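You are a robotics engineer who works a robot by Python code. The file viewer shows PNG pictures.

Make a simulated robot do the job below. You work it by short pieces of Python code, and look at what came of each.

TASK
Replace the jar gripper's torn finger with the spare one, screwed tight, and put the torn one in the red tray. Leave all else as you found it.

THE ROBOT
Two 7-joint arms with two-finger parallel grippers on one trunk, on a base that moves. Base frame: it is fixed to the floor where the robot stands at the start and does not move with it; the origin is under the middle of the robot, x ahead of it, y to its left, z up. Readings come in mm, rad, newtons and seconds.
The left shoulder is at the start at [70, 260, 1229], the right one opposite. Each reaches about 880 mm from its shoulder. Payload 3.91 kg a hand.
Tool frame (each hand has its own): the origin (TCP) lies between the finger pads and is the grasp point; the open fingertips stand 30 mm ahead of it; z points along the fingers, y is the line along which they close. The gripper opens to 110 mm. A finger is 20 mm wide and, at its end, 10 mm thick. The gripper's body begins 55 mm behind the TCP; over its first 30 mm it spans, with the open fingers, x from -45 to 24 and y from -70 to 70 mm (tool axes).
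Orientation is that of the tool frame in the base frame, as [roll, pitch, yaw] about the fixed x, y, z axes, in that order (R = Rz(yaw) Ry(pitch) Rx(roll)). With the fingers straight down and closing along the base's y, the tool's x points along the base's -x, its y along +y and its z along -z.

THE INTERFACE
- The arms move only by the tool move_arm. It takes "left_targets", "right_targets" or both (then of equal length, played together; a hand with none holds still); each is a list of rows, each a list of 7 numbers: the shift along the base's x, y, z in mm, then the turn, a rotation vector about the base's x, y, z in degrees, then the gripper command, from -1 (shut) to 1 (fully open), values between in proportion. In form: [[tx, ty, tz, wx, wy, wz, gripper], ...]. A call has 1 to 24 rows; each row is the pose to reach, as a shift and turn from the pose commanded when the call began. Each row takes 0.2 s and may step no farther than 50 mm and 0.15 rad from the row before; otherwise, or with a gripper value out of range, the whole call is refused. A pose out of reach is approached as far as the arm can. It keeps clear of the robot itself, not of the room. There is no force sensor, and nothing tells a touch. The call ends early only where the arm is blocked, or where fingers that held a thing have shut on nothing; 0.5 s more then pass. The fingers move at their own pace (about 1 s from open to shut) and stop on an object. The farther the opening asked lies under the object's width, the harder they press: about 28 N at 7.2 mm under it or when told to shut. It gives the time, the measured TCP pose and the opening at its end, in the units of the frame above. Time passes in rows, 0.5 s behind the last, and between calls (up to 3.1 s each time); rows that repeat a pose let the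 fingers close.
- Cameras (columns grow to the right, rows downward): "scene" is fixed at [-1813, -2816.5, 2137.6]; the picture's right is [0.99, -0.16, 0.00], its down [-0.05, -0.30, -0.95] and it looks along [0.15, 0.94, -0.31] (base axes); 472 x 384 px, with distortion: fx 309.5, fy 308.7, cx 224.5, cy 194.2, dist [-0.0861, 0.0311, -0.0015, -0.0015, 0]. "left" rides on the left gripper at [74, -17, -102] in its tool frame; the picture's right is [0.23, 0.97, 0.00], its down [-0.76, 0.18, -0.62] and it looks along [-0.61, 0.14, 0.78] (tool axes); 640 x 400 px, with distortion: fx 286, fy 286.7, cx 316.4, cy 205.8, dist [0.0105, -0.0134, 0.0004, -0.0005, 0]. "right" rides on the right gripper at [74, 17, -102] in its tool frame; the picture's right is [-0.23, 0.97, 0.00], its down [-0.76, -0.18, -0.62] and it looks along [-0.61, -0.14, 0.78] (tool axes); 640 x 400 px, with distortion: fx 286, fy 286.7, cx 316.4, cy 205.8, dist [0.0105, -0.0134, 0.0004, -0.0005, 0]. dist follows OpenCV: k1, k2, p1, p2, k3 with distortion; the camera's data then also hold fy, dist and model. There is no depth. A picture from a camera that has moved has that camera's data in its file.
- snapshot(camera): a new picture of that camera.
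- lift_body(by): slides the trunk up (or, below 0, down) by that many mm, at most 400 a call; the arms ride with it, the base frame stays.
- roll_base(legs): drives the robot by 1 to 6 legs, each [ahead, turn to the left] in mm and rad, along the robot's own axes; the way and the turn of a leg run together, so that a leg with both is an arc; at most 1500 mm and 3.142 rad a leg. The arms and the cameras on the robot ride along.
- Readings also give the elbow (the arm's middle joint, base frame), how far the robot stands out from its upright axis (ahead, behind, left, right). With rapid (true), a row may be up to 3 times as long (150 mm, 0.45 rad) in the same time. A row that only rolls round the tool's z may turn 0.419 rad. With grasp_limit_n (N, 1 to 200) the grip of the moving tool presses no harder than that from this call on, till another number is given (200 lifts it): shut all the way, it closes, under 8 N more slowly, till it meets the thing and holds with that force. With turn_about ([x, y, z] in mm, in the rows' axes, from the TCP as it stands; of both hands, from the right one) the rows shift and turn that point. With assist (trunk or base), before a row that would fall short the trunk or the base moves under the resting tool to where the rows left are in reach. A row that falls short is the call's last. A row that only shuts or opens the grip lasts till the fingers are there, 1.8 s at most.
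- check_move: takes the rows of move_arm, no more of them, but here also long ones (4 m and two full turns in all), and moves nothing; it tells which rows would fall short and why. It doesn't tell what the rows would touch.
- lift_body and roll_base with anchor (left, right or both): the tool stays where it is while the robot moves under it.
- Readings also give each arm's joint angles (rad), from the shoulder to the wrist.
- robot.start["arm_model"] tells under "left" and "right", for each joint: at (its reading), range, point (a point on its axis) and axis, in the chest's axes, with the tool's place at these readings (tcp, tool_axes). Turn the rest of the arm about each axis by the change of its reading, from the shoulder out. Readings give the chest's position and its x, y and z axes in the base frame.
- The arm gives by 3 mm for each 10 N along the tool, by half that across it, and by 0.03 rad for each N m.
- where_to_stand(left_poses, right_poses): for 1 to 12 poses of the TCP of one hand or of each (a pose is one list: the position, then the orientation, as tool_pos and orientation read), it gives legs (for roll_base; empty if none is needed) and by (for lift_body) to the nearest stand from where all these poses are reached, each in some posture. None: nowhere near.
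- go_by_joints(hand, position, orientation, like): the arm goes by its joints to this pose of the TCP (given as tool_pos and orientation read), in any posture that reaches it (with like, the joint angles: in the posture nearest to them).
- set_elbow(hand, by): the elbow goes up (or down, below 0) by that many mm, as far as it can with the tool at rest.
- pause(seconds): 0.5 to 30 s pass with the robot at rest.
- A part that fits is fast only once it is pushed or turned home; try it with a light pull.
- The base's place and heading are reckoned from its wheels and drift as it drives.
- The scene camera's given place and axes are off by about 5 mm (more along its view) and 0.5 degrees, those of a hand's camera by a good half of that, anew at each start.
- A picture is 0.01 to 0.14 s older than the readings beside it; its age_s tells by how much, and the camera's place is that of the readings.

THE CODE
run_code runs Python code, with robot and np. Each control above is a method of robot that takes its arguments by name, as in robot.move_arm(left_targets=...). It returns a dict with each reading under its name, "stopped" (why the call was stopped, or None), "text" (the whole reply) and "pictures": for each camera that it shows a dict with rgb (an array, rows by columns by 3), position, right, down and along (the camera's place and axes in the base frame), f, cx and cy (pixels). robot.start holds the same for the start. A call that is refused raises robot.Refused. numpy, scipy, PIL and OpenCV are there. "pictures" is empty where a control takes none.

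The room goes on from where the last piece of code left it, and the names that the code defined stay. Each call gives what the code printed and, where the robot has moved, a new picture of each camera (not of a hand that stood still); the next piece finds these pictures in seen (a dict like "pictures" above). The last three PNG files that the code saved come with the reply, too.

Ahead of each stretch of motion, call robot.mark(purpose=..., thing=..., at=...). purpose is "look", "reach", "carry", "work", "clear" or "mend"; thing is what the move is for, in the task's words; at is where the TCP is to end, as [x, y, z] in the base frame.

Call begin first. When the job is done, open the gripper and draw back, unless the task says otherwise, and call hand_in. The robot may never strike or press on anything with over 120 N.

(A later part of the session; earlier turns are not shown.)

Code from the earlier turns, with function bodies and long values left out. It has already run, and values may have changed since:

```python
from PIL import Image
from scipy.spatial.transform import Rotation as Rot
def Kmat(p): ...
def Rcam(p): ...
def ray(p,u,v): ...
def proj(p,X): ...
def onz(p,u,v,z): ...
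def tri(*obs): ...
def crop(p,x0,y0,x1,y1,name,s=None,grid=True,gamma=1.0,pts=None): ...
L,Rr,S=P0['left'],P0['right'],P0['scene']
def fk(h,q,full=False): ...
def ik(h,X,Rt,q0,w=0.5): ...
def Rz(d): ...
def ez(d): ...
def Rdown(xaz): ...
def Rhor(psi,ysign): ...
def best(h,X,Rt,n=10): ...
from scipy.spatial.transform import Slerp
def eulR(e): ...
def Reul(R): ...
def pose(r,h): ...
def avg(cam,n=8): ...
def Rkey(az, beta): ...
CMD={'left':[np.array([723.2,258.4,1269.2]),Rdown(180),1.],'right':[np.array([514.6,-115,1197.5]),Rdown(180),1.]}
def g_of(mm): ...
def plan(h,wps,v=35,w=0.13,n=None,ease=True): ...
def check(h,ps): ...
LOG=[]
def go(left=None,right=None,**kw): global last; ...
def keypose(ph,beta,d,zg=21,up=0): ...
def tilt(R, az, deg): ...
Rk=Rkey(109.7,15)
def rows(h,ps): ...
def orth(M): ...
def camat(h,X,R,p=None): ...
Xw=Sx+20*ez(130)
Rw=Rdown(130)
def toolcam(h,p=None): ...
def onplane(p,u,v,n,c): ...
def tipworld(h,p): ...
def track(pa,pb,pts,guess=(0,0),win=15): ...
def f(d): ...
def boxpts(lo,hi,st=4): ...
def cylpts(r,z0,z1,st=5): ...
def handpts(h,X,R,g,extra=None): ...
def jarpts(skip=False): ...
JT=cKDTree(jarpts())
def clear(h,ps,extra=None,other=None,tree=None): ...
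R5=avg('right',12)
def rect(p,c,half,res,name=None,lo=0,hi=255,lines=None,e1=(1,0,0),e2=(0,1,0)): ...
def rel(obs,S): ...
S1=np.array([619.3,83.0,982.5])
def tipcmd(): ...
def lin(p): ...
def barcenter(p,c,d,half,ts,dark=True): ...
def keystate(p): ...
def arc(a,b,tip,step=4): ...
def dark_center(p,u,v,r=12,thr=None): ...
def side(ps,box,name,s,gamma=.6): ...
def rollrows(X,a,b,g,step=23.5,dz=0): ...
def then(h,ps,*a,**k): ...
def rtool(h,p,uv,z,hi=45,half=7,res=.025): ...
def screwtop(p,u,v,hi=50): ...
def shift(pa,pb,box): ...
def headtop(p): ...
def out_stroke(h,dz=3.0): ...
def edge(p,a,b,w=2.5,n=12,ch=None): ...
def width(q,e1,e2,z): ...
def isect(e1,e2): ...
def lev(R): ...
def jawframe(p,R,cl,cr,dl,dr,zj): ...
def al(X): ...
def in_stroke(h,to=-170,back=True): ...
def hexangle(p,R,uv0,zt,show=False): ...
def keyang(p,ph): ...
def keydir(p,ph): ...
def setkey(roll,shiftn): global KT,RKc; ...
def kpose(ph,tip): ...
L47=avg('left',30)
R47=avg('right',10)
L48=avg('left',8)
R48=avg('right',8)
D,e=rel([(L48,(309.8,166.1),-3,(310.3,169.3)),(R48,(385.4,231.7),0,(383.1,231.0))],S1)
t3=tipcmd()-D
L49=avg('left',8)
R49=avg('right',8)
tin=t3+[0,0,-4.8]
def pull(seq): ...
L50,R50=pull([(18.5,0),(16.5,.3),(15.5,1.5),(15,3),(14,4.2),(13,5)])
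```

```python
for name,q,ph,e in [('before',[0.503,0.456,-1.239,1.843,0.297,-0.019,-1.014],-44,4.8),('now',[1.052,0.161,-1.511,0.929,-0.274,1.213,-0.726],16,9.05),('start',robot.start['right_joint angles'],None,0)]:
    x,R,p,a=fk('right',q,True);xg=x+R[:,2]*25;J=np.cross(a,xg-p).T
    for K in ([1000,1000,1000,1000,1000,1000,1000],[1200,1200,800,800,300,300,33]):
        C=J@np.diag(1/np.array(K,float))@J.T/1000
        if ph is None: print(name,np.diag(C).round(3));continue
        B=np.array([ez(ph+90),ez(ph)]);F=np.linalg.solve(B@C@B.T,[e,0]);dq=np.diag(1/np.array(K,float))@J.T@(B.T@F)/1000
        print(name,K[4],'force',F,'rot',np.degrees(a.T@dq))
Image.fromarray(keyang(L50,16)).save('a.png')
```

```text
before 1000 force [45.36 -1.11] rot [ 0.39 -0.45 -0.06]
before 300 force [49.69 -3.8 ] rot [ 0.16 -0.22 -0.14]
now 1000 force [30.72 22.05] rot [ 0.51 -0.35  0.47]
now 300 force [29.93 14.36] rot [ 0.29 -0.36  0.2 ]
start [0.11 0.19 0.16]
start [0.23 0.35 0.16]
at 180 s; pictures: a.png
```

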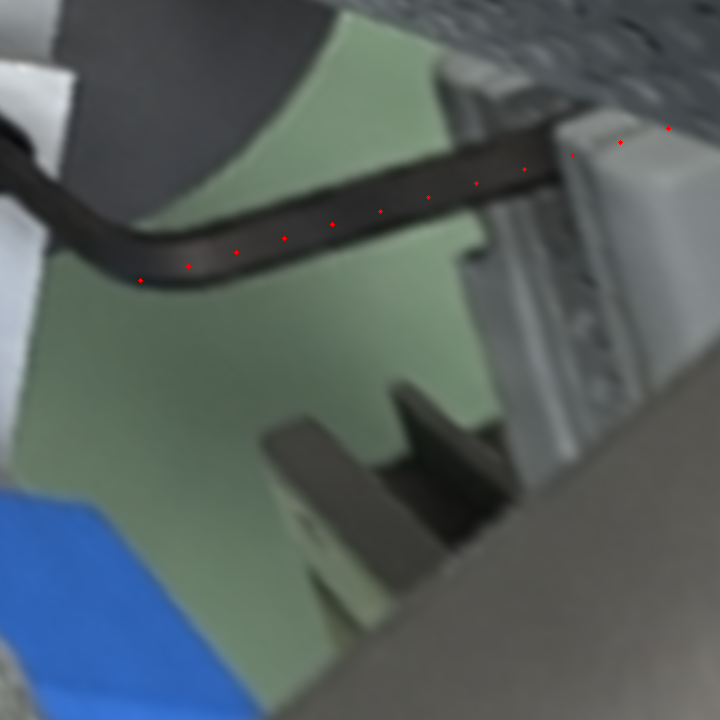

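```python
for C_,r_ in LOG[-12:]:
    x,R=fk('right',r_['right_joint angles']);A=np.array(r_['chest axes']).T;Xf=np.array([144.2,0.2,r_['chest position'][2]])+A@x
    Rc=C_['right'][1]
    print(r_['time_s'],'read-cmd',Rc.T@(np.array(r_['right_tool_pos'])-C_['right'][0]),'fk-cmd',Rc.T@(Xf-C_['right'][0]),'rot',Rot.from_matrix(A@R@Rc.T).as_rotvec(degrees=True),r_['robot x, y, heading'],r_['chest axes'][0])
```

```text
164.6 read-cmd [-0.55 -0.53  0.53] fk-cmd [-0.95  0.05  0.56] rot [-0.11  0.01 -0.16] [144.8, 0.4, -0.003] [1.0, -0.0011, -0.0003]
166.0 read-cmd [-0.74 -1.91  0.6 ] fk-cmd [-0.08 -1.45  0.1 ] rot [-0.02  0.27 -0.22] [144.8, 0.4, -0.003] [1.0, -0.0011, 0.0001]
167.5 read-cmd [-0.12 -1.4   2.28] fk-cmd [ 0.72 -1.67  2.01] rot [0.36 0.11 0.16] [144.8, 0.4, -0.003] [1.0, -0.001, 0.0002]
168.2 read-cmd [-0.27 -0.71  2.2 ] fk-cmd [-0.44 -1.58  1.89] rot [ 0.59  0.18 -0.06] [144.8, 0.4, -0.003] [1.0, -0.001, -0.0001]
169.5 read-cmd [ 1.73 -1.13  2.8 ] fk-cmd [-0.28 -2.94  2.5 ] rot [0.17 0.23 0.13] [144.9, 0.4, -0.003] [1.0, -0.001, -0.0006]
170.6 read-cmd [ 0.93 -1.16  2.88] fk-cmd [ 0.89 -2.72  2.58] rot [ 0.2   0.15 -0.51] [144.9, 0.4, -0.003] [1.0, -0.001, -0.0007]
172.1 read-cmd [ 1.45 -2.63  3.62] fk-cmd [ 0.57 -2.91  2.19] rot [ 0.29  0.18 -0.18] [144.9, 0.4, -0.003] [1.0, -0.001, -0.0011]
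173.5 read-cmd [ 1.82 -1.61  4.82] fk-cmd [ 1.38 -1.61  2.37] rot [ 0.28  0.26 -0.45] [144.9, 0.4, -0.003] [1.0, -0.0011, -0.0014]
176.7 read-cmd [-1.15 -0.48  1.52] fk-cmd [-0.89 -1.47  1.13] rot [-0.04  0.21  0.01] [144.8, 0.4, -0.003] [1.0, -0.0012, -0.0001]
177.6 read-cmd [-0.27 -0.66  0.5 ] fk-cmd [-0.51 -0.38  0.85] rot [-0.09  0.2  -0.26] [144.8, 0.4, -0.003] [1.0, -0.0011, -0.0003]
178.7 read-cmd [-0.92 -1.36  0.27] fk-cmd [-0.64 -1.61 -0.18] rot [-0.01  0.11 -0.07] [144.8, 0.4, -0.003] [1.0, -0.001, -0.0002]
180.2 read-cmd [ 1.06 -1.08  9.3 ] fk-cmd [-0.07 -1.31  6.29] rot [0.16 0.11 0.28] [144.8, 0.4, -0.001] [1.0, -0.0004, 0.0002]
at 180 s; pictures: none, as the robot has not moved
```

```python
for C_,r_ in LOG[4:11]+LOG[-13:]: print(r_['time_s'],r_['chest axes'],r_['robot x, y, heading'])
```

```text
14.9 [[1.0, -0.0011, -0.0002], [0.0011, 1.0, 0.0001], [0.0002, -0.0001, 1.0]] [144.8, 0.4, -0.003]
16.2 [[1.0, -0.001, 0.0], [0.001, 1.0, -0.0002], [0.0, 0.0002, 1.0]] [144.8, 0.4, -0.003]
16.9 [[1.0, -0.0011, 0.0001], [0.0011, 1.0, -0.0001], [-0.0001, 0.0001, 1.0]] [144.8, 0.4, -0.003]
18.3 [[1.0, -0.0012, 0.0004], [0.0012, 1.0, 0.0001], [-0.0004, -0.0001, 1.0]] [144.8, 0.4, -0.003]
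21.3 [[1.0, -0.0013, 0.0013], [0.0013, 1.0, 0.001], [-0.0013, -0.001, 1.0]] [144.8, 0.4, -0.003]
23.7 [[1.0, -0.0011, -0.0002], [0.0011, 1.0, 0.0002], [0.0002, -0.0002, 1.0]] [144.8, 0.4, -0.003]
27.4 [[1.0, -0.0011, -0.0001], [0.0011, 1.0, 0.0002], [0.0001, -0.0002, 1.0]] [144.8, 0.4, -0.003]
163.5 [[1.0, -0.0011, -0.0002], [0.0011, 1.0, 0.0], [0.0002, 0.0, 1.0]] [144.8, 0.4, -0.003]
164.6 [[1.0, -0.0011, -0.0003], [0.0011, 1.0, -0.0001], [0.0003, 0.0001, 1.0]] [144.8, 0.4, -0.003]
166.0 [[1.0, -0.0011, 0.0001], [0.0011, 1.0, 0.0], [-0.0001, 0.0, 1.0]] [144.8, 0.4, -0.003]
167.5 [[1.0, -0.001, 0.0002], [0.001, 1.0, 0.0001], [-0.0002, -0.0001, 1.0]] [144.8, 0.4, -0.003]
168.2 [[1.0, -0.001, -0.0001], [0.001, 1.0, -0.0002], [0.0001, 0.0002, 1.0]] [144.8, 0.4, -0.003]
169.5 [[1.0, -0.001, -0.0006], [0.001, 1.0, -0.0006], [0.0006, 0.0006, 1.0]] [144.9, 0.4, -0.003]
170.6 [[1.0, -0.001, -0.0007], [0.001, 1.0, -0.0006], [0.0007, 0.0006, 1.0]] [144.9, 0.4, -0.003]
172.1 [[1.0, -0.001, -0.0011], [0.001, 1.0, -0.0011], [0.0011, 0.0011, 1.0]] [144.9, 0.4, -0.003]
173.5 [[1.0, -0.0011, -0.0014], [0.0011, 1.0, -0.0011], [0.0014, 0.0011, 1.0]] [144.9, 0.4, -0.003]
176.7 [[1.0, -0.0012, -0.0001], [0.0012, 1.0, 0.0003], [0.0001, -0.0003, 1.0]] [144.8, 0.4, -0.003]
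177.6 [[1.0, -0.0011, -0.0003], [0.0011, 1.0, -0.0001], [0.0003, 0.0001, 1.0]] [144.8, 0.4, -0.003]
178.7 [[1.0, -0.001, -0.0002], [0.001, 1.0, -0.0001], [0.0002, 0.0001, 1.0]] [144.8, 0.4, -0.003]
180.2 [[1.0, -0.0004, 0.0002], [0.0004, 1.0, -0.0018], [-0.0002, 0.0018, 1.0]] [144.8, 0.4, -0.001]
at 180 s; pictures: none, as the robot has not moved
```

```python
BETA=7.;setkey(9,11.9)
pr=[(*kpose(16,t3+[0,0,-4]-2.5*ez(106)),-1)]+[(*kpose(ph,t3+[0,0,z]),-1) for ph,z in ((17,-3.5),(17.5,-2),(17.5,1.5),(17.5,7),(16,14))]
robot.mark(purpose='clear',thing='hex key',at=list(map(float,pr[-1][0])))
r=go(right=pr)
L51=avg('left',10);R51=avg('right',10)
side([R5,R51],(270,85,420,245),'b.png',5);crop(L51,220,60,440,250,'a.png',s=5,gamma=.7)
```

```text
right pos [ 678.4   76.7 1024. ] err [-1.92  0.56  0.75] rot err [ 0.04  0.02 -0.11] open 4.3 q [1.075, 0.176, -1.497, 0.976, -0.291, 1.187, -0.703]
t 181.9 chest [145.8, 0.1, 1288.5]
at 182 s; pictures: scene, right, b.png, a.png
```

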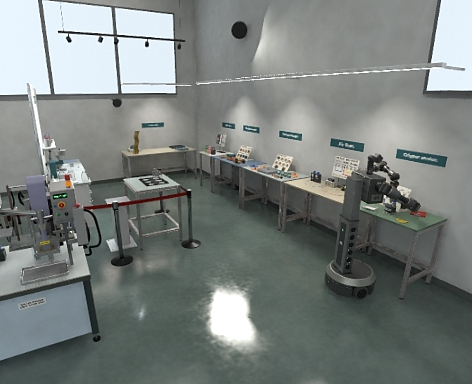

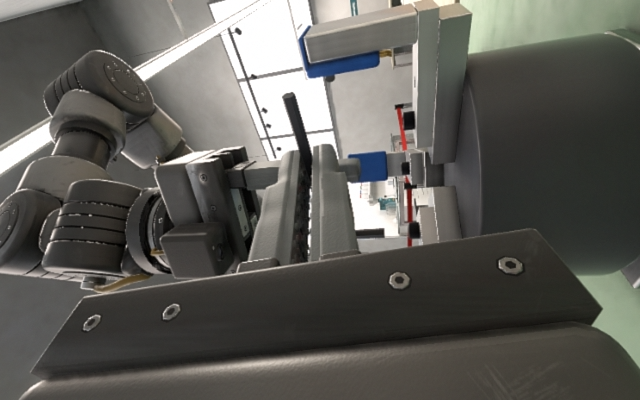

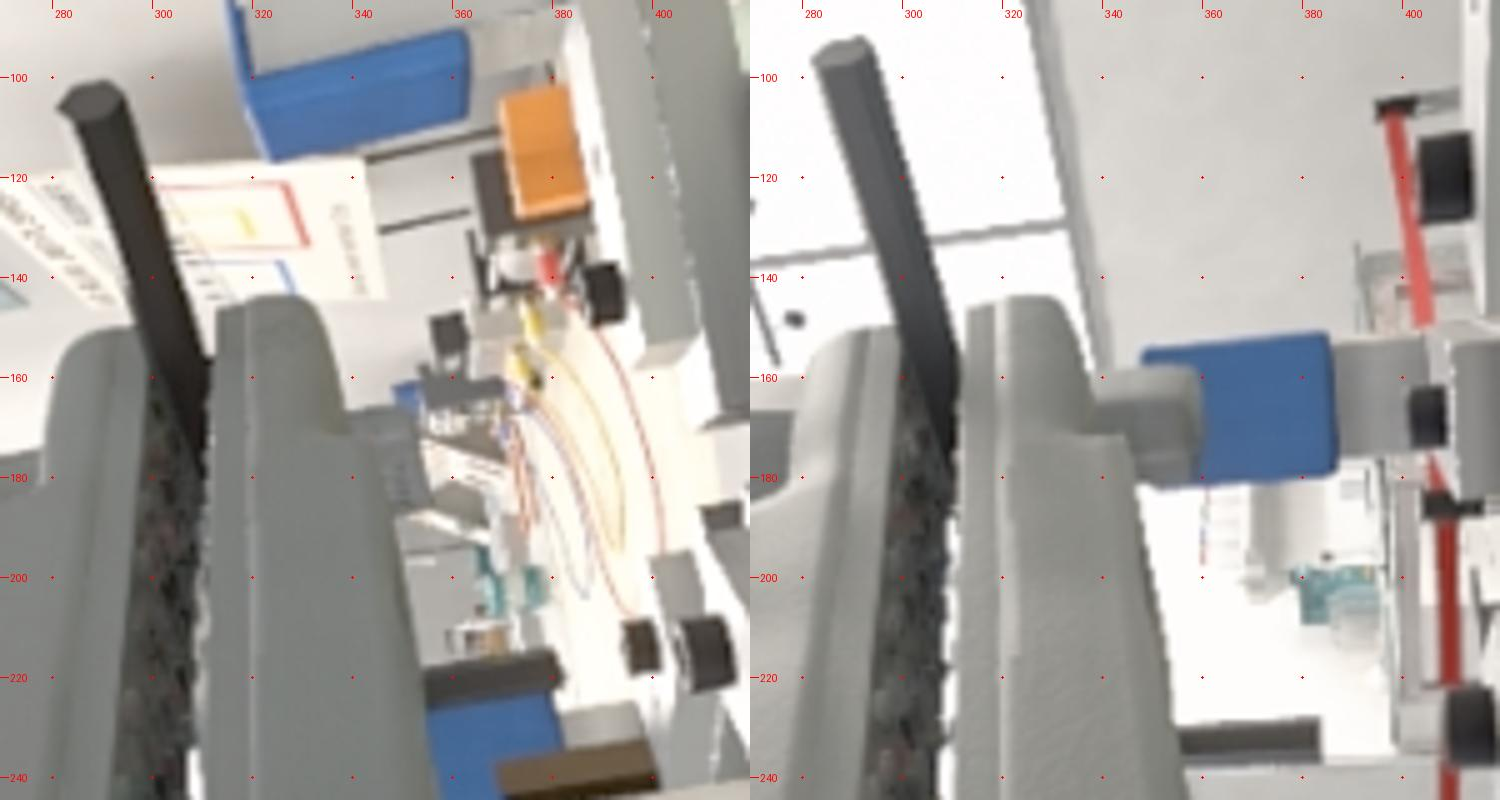

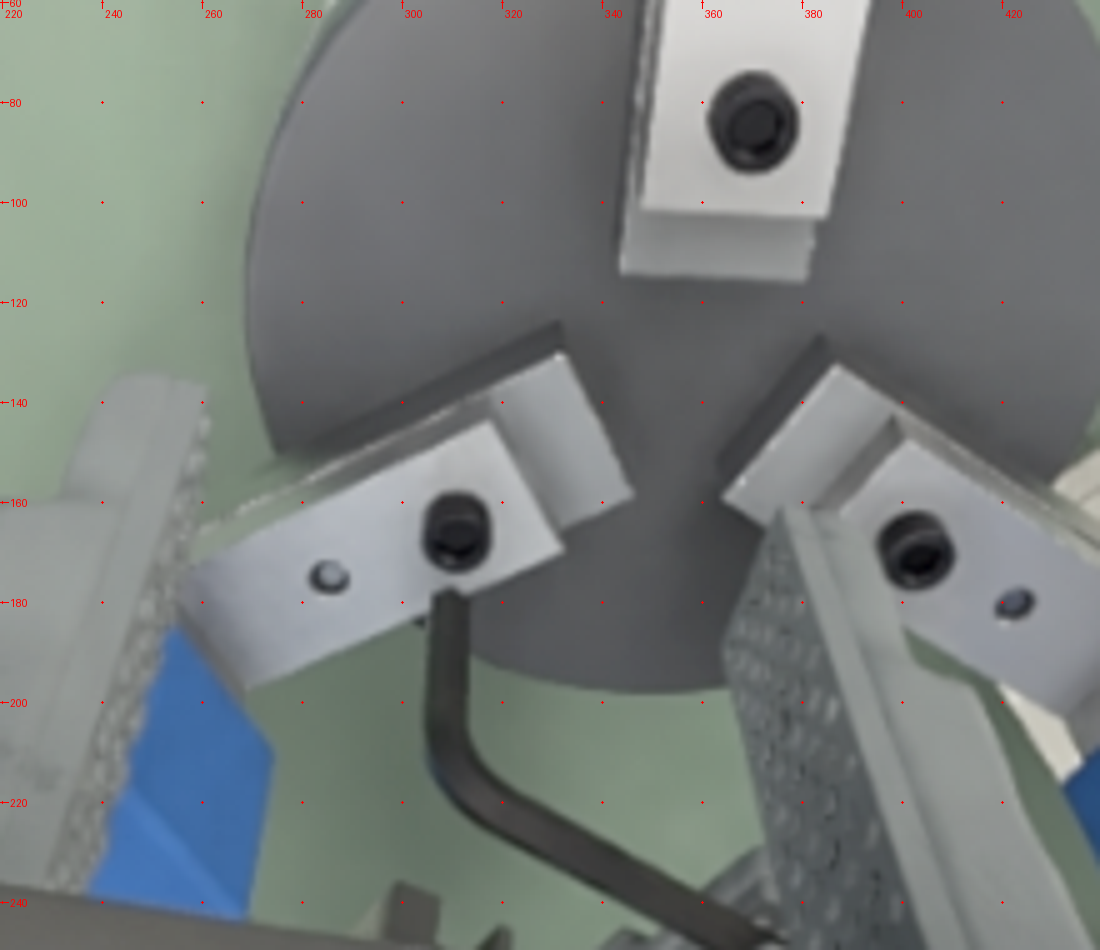

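```python
Rb=Rkey(109.7,7)@RKc.T;Gp=np.array([576.2,-118,893.2])+Rk[:,2]*24+[2.3,.7,0];Xb=Gp-Rb[:,2]*26.5
Xc,Rc,_=CMD['right'];Rm=kpose(-25,t3)[1];sl=Slerp([0,1],Rot.from_matrix([Rb,Rm]))
n2=np.array([np.sin(np.radians(7)),0,np.cos(np.radians(7))]);u2=np.array([n2[2],0,-n2[0]]);KB2=np.array([0,0,26.5])-57*u2
KP2=np.vstack([np.linspace(KB2,KB2+RKc@[0,34.4,0],10),np.linspace(KB2,KB2+93*u2,24)])
wp=[(Xc+[18,-22,14],kpose(4,t3)[1],-1),([695,-45,1052],Rm,-1),([615,-125,1002],sl(.45).as_matrix(),-1),(Xb+[0,0,40],Rb,-1),(Xb+[0,0,12],Rb,-1)]
pr=plan('right',wp,v=30,w=.135)
pl=plan('left',[(Xw+[-3,4,40],Rw,g_of(75)),([560,190,1170],Rdown(125),1.)],v=25)
clear('right',pr,KP2,pl);clear('left',pl);check('right',pr);check('left',pl)
m=min(JT.query(handpts('right',*p,KP2))[0].min() for p in plan('right',wp,n=100));print(m,len(pr))
```

```text
right clearance jar/table/other hand
[[ 25  31  19  17  26  38  49  62  76  92 103 107 110 115 114 114 113 113 113 114 104  88  71  51  34  26  26]
 [ 80  88  94  99 102 104 106 108 109 108 107 107 103  95  88  82  77  74  72  70  68  66  64  60  51  33  16]
 [ 25  40  62  86 118 150 184 222 247 260 269 274 277 280 283 287 287 281 271 251 234 217 199 187 182 177 185]]
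left clearance jar/table/other hand
[[ 24  32  48  68  82  94 106 117 122]
 [160 182 200 218 234 250 264 276 281]
 [ 21  28  36  53  73  96 120 146 159]]
right every row is in reach
left every row is in reach
14.538316218073847 27
at 182 s; pictures: scene
```

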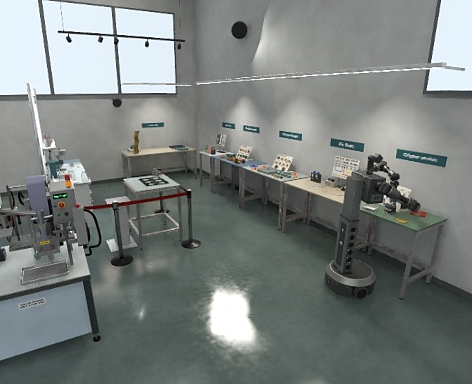

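```python
robot.mark(purpose='carry',thing='hex key',at=list(map(float,Xb)))
r=go(left=pl,right=pr)
R52=avg('right',6);L52=avg('left',6)
orig=np.array([[565.3,-88.2,871.5],[597,-175.8,871.5],[629.5,-165,871.5]])
crop(R52,220,20,460,260,'a.png',s=4,gamma=.7,pts=proj(R52,np.vstack([orig,orig+[0,0,12]])))
print(onz(R52,288.5,95,883.5),onz(R52,383.3,232.5,883.5))
```

```text
left pos [ 560.7  189.  1169.4] err [ 0.7 -1.  -0.6] rot err [0.16 0.07 0.02] open 109.9 q [2.218, 0.504, -1.902, 2.225, -1.223, 0.445, 2.316]
right pos [ 580.7 -119.3  908.7] err [-2.68 -0.58  0.7 ] rot err [ 0.2  -0.27 -0.24] open 4.3 q [1.681, 0.079, -2.21, 1.796, -1.087, 0.094, -1.824]
t 188.5 chest [143.4, 0.9, 1286.8]
[563.6  -88.56 883.5 ] [ 627.72 -169.39  883.5 ]
at 189 s; pictures: scene, right, left, a.png
```

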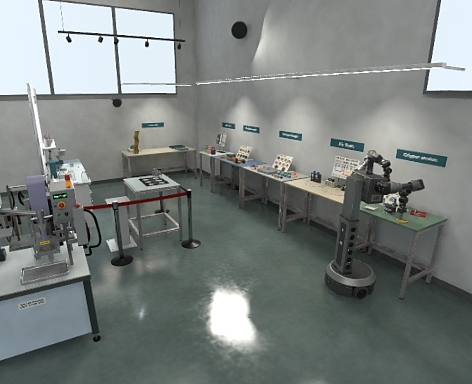

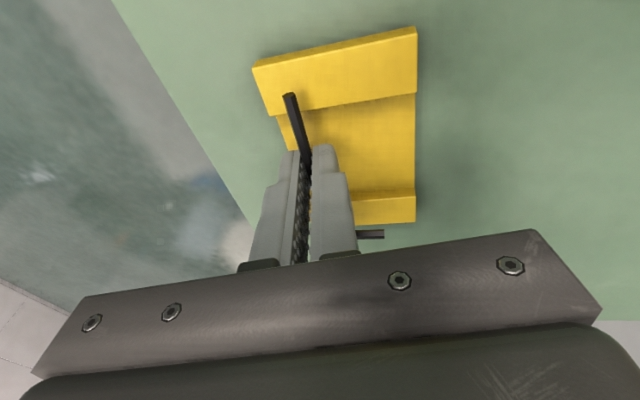

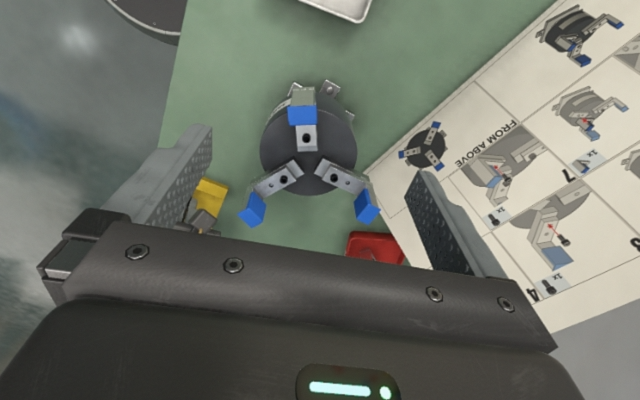

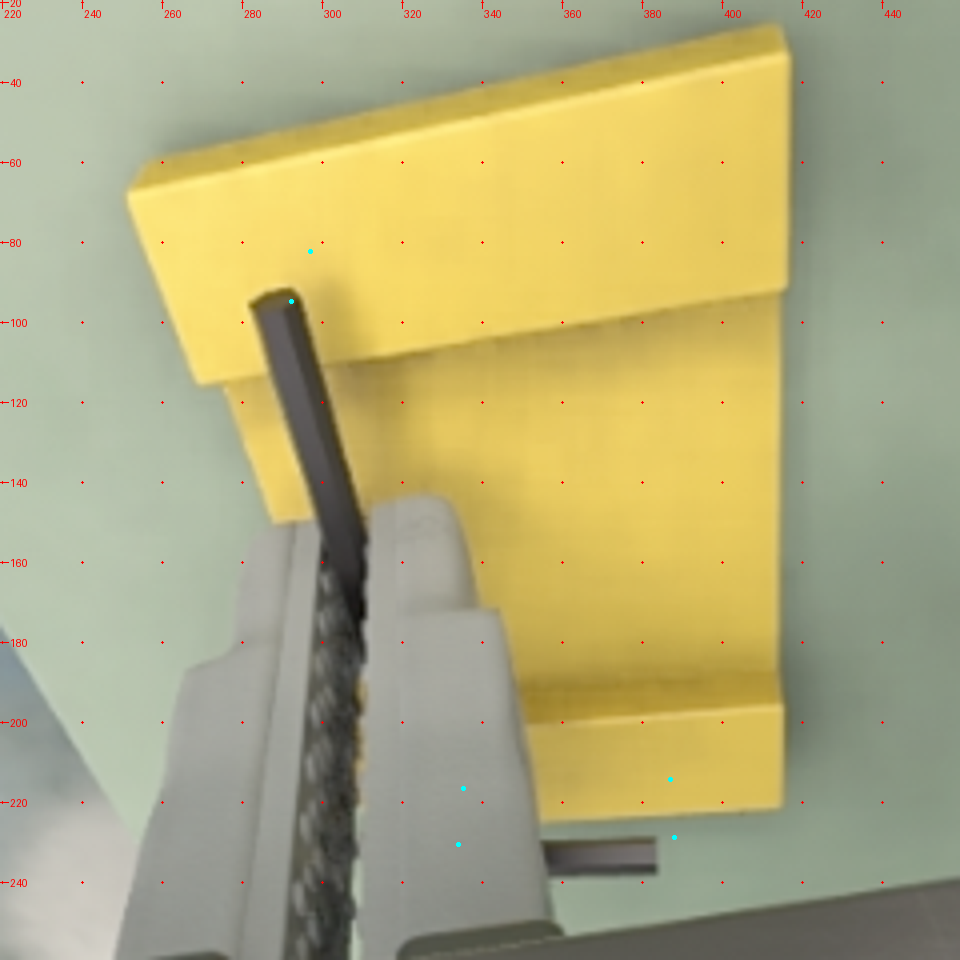

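```python
Xb2=Xb+1.5*ez(110)
r=go(right=[(Xb2+[0,0,z],Rb,-1) for z in (8,4,1.5,-.5)])
assert not r['stopped']
robot.mark(purpose='clear',thing='hex key',at=[545,-150,1110])
pr=[(Xb2+[0,0,-.5],Rb,g_of(20)),(Xb2+[0,0,8],Rb,g_of(20)),(Xb2+[0,0,25],Rb,g_of(24))]
pr=then('right',pr,[([545,-150,1110],Rdown(150),1.)],v=32)
clear('right',pr)
r=go(right=pr)
R53=avg('right',6);L53=avg('left',6);S53=avg('scene',6)
crop(R53,0,0,640,280,'a.png',s=2,gamma=.8,grid=False);crop(L53,170,0,450,280,'b.png',s=4,gamma=.8,grid=False)
side([S,S53],(350,170,460,240),'c.png',7,.9)
```

```text
right pos [ 580.5 -116.8  896.4] err [-2.37  0.51  0.9 ] rot err [ 0.18 -0.21 -0.24] open 4.3 q [1.655, 0.066, -2.22, 1.768, -1.079, 0.082, -1.833]
t 189.7 chest [143.6, 0.5, 1286.8]
right clearance jar/table/other hand
[[ 25  25  25  31  59  89 104 122 126 130 135]
 [  2  11  27  41  67  94 122 150 178 207 221]
 [190 186 178 174 171 166 166 163 165 176 184]]
right pos [ 543.4 -147.8 1110.7] err [-1.6  2.2  0.7] rot err [-0.28 -0.3   0.  ] open 109.8 q [2.147, 0.351, -2.007, 2.276, -1.063, 0.271, -2.316]
t 192.6 chest [143.5, 0.4, 1288.4]
at 193 s; pictures: scene, right, a.png, b.png, c.png
```

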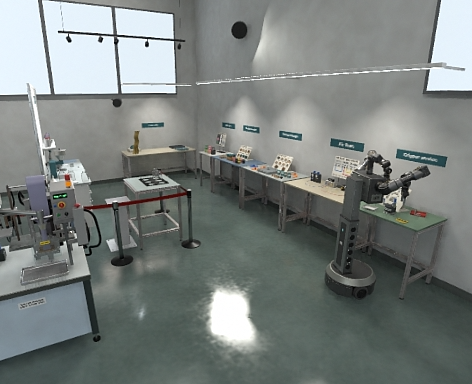

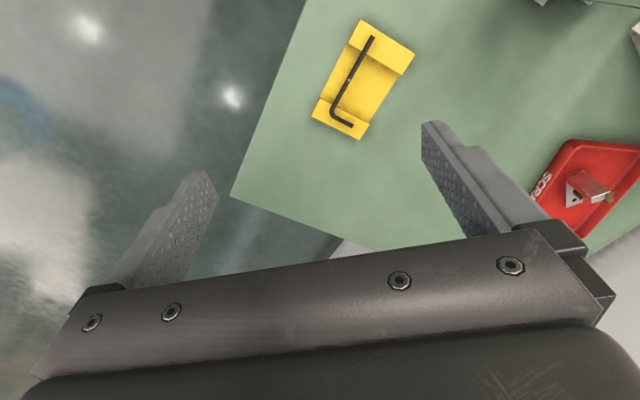

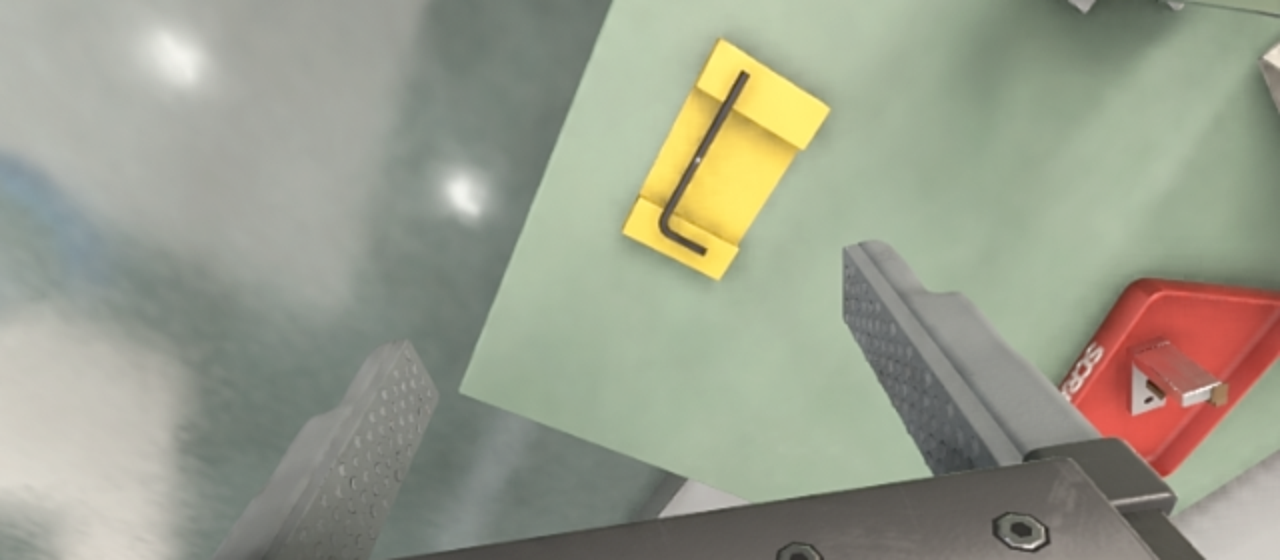

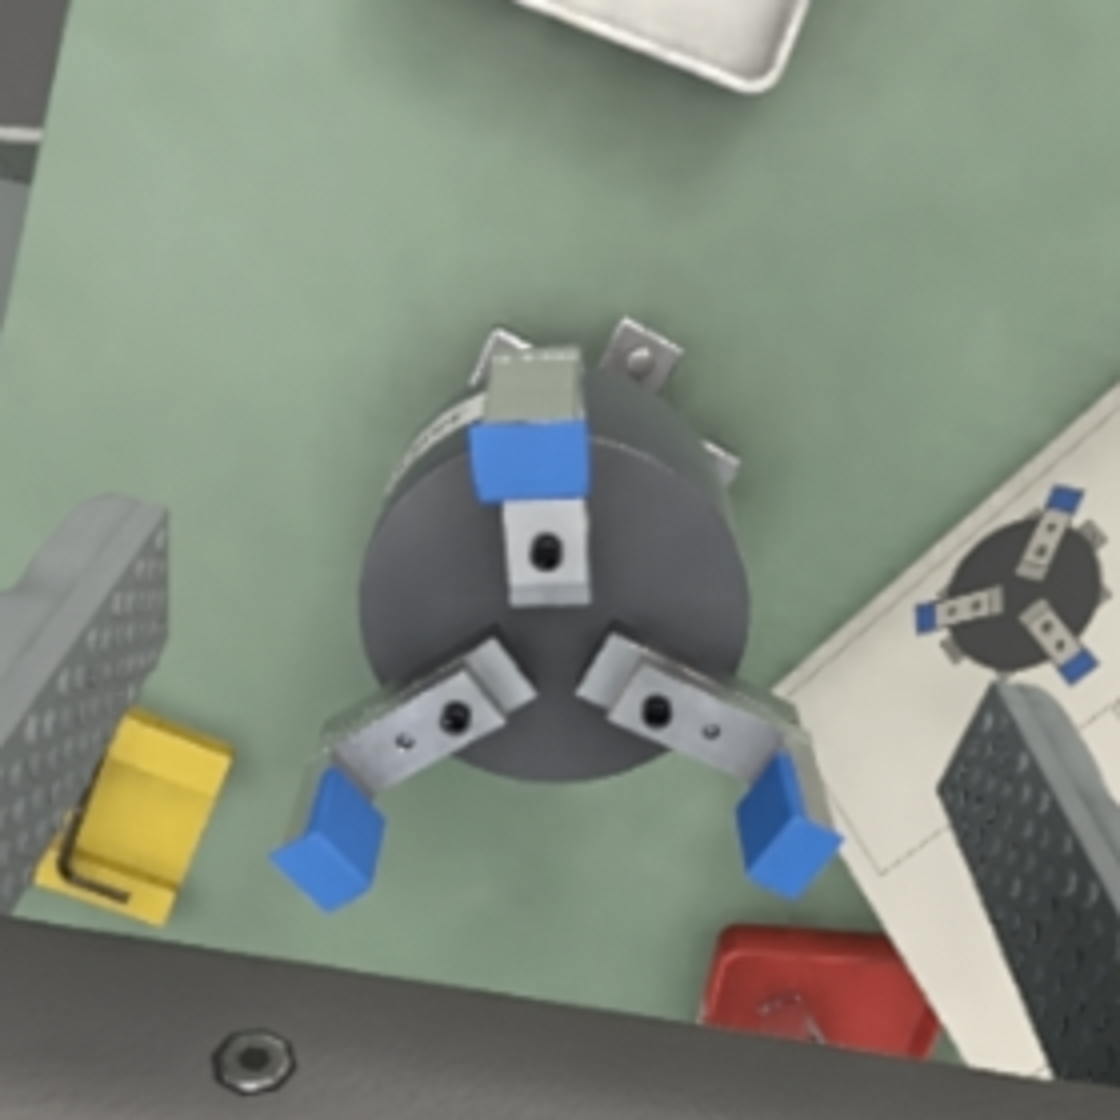

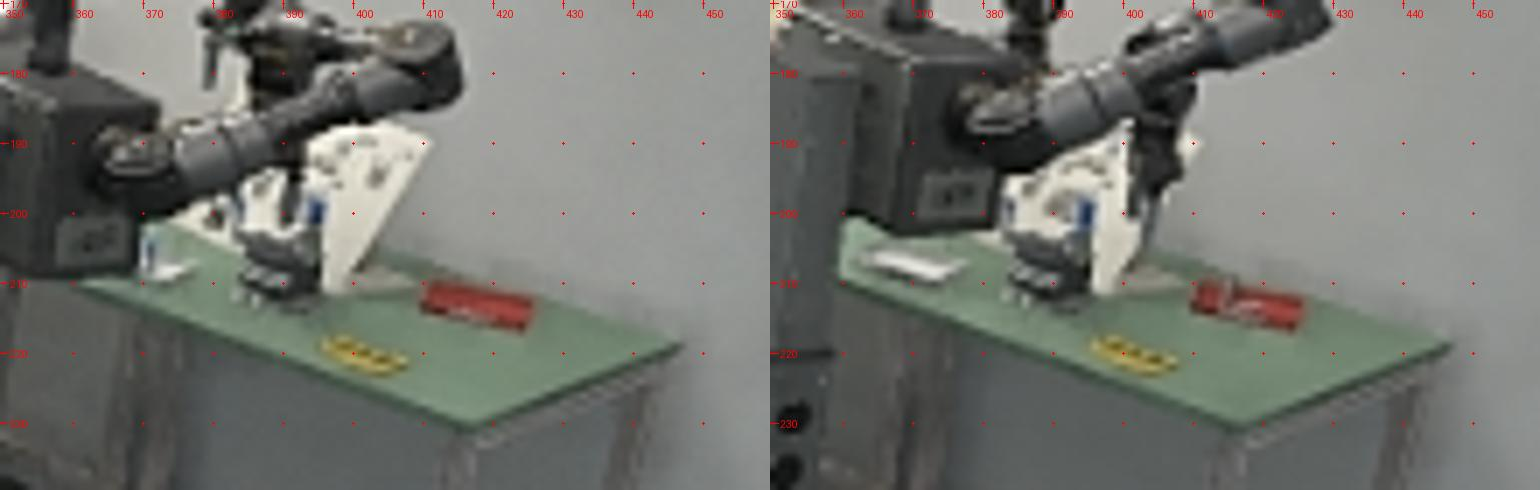

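Request:
hand_in()

```text
Handed in.
```

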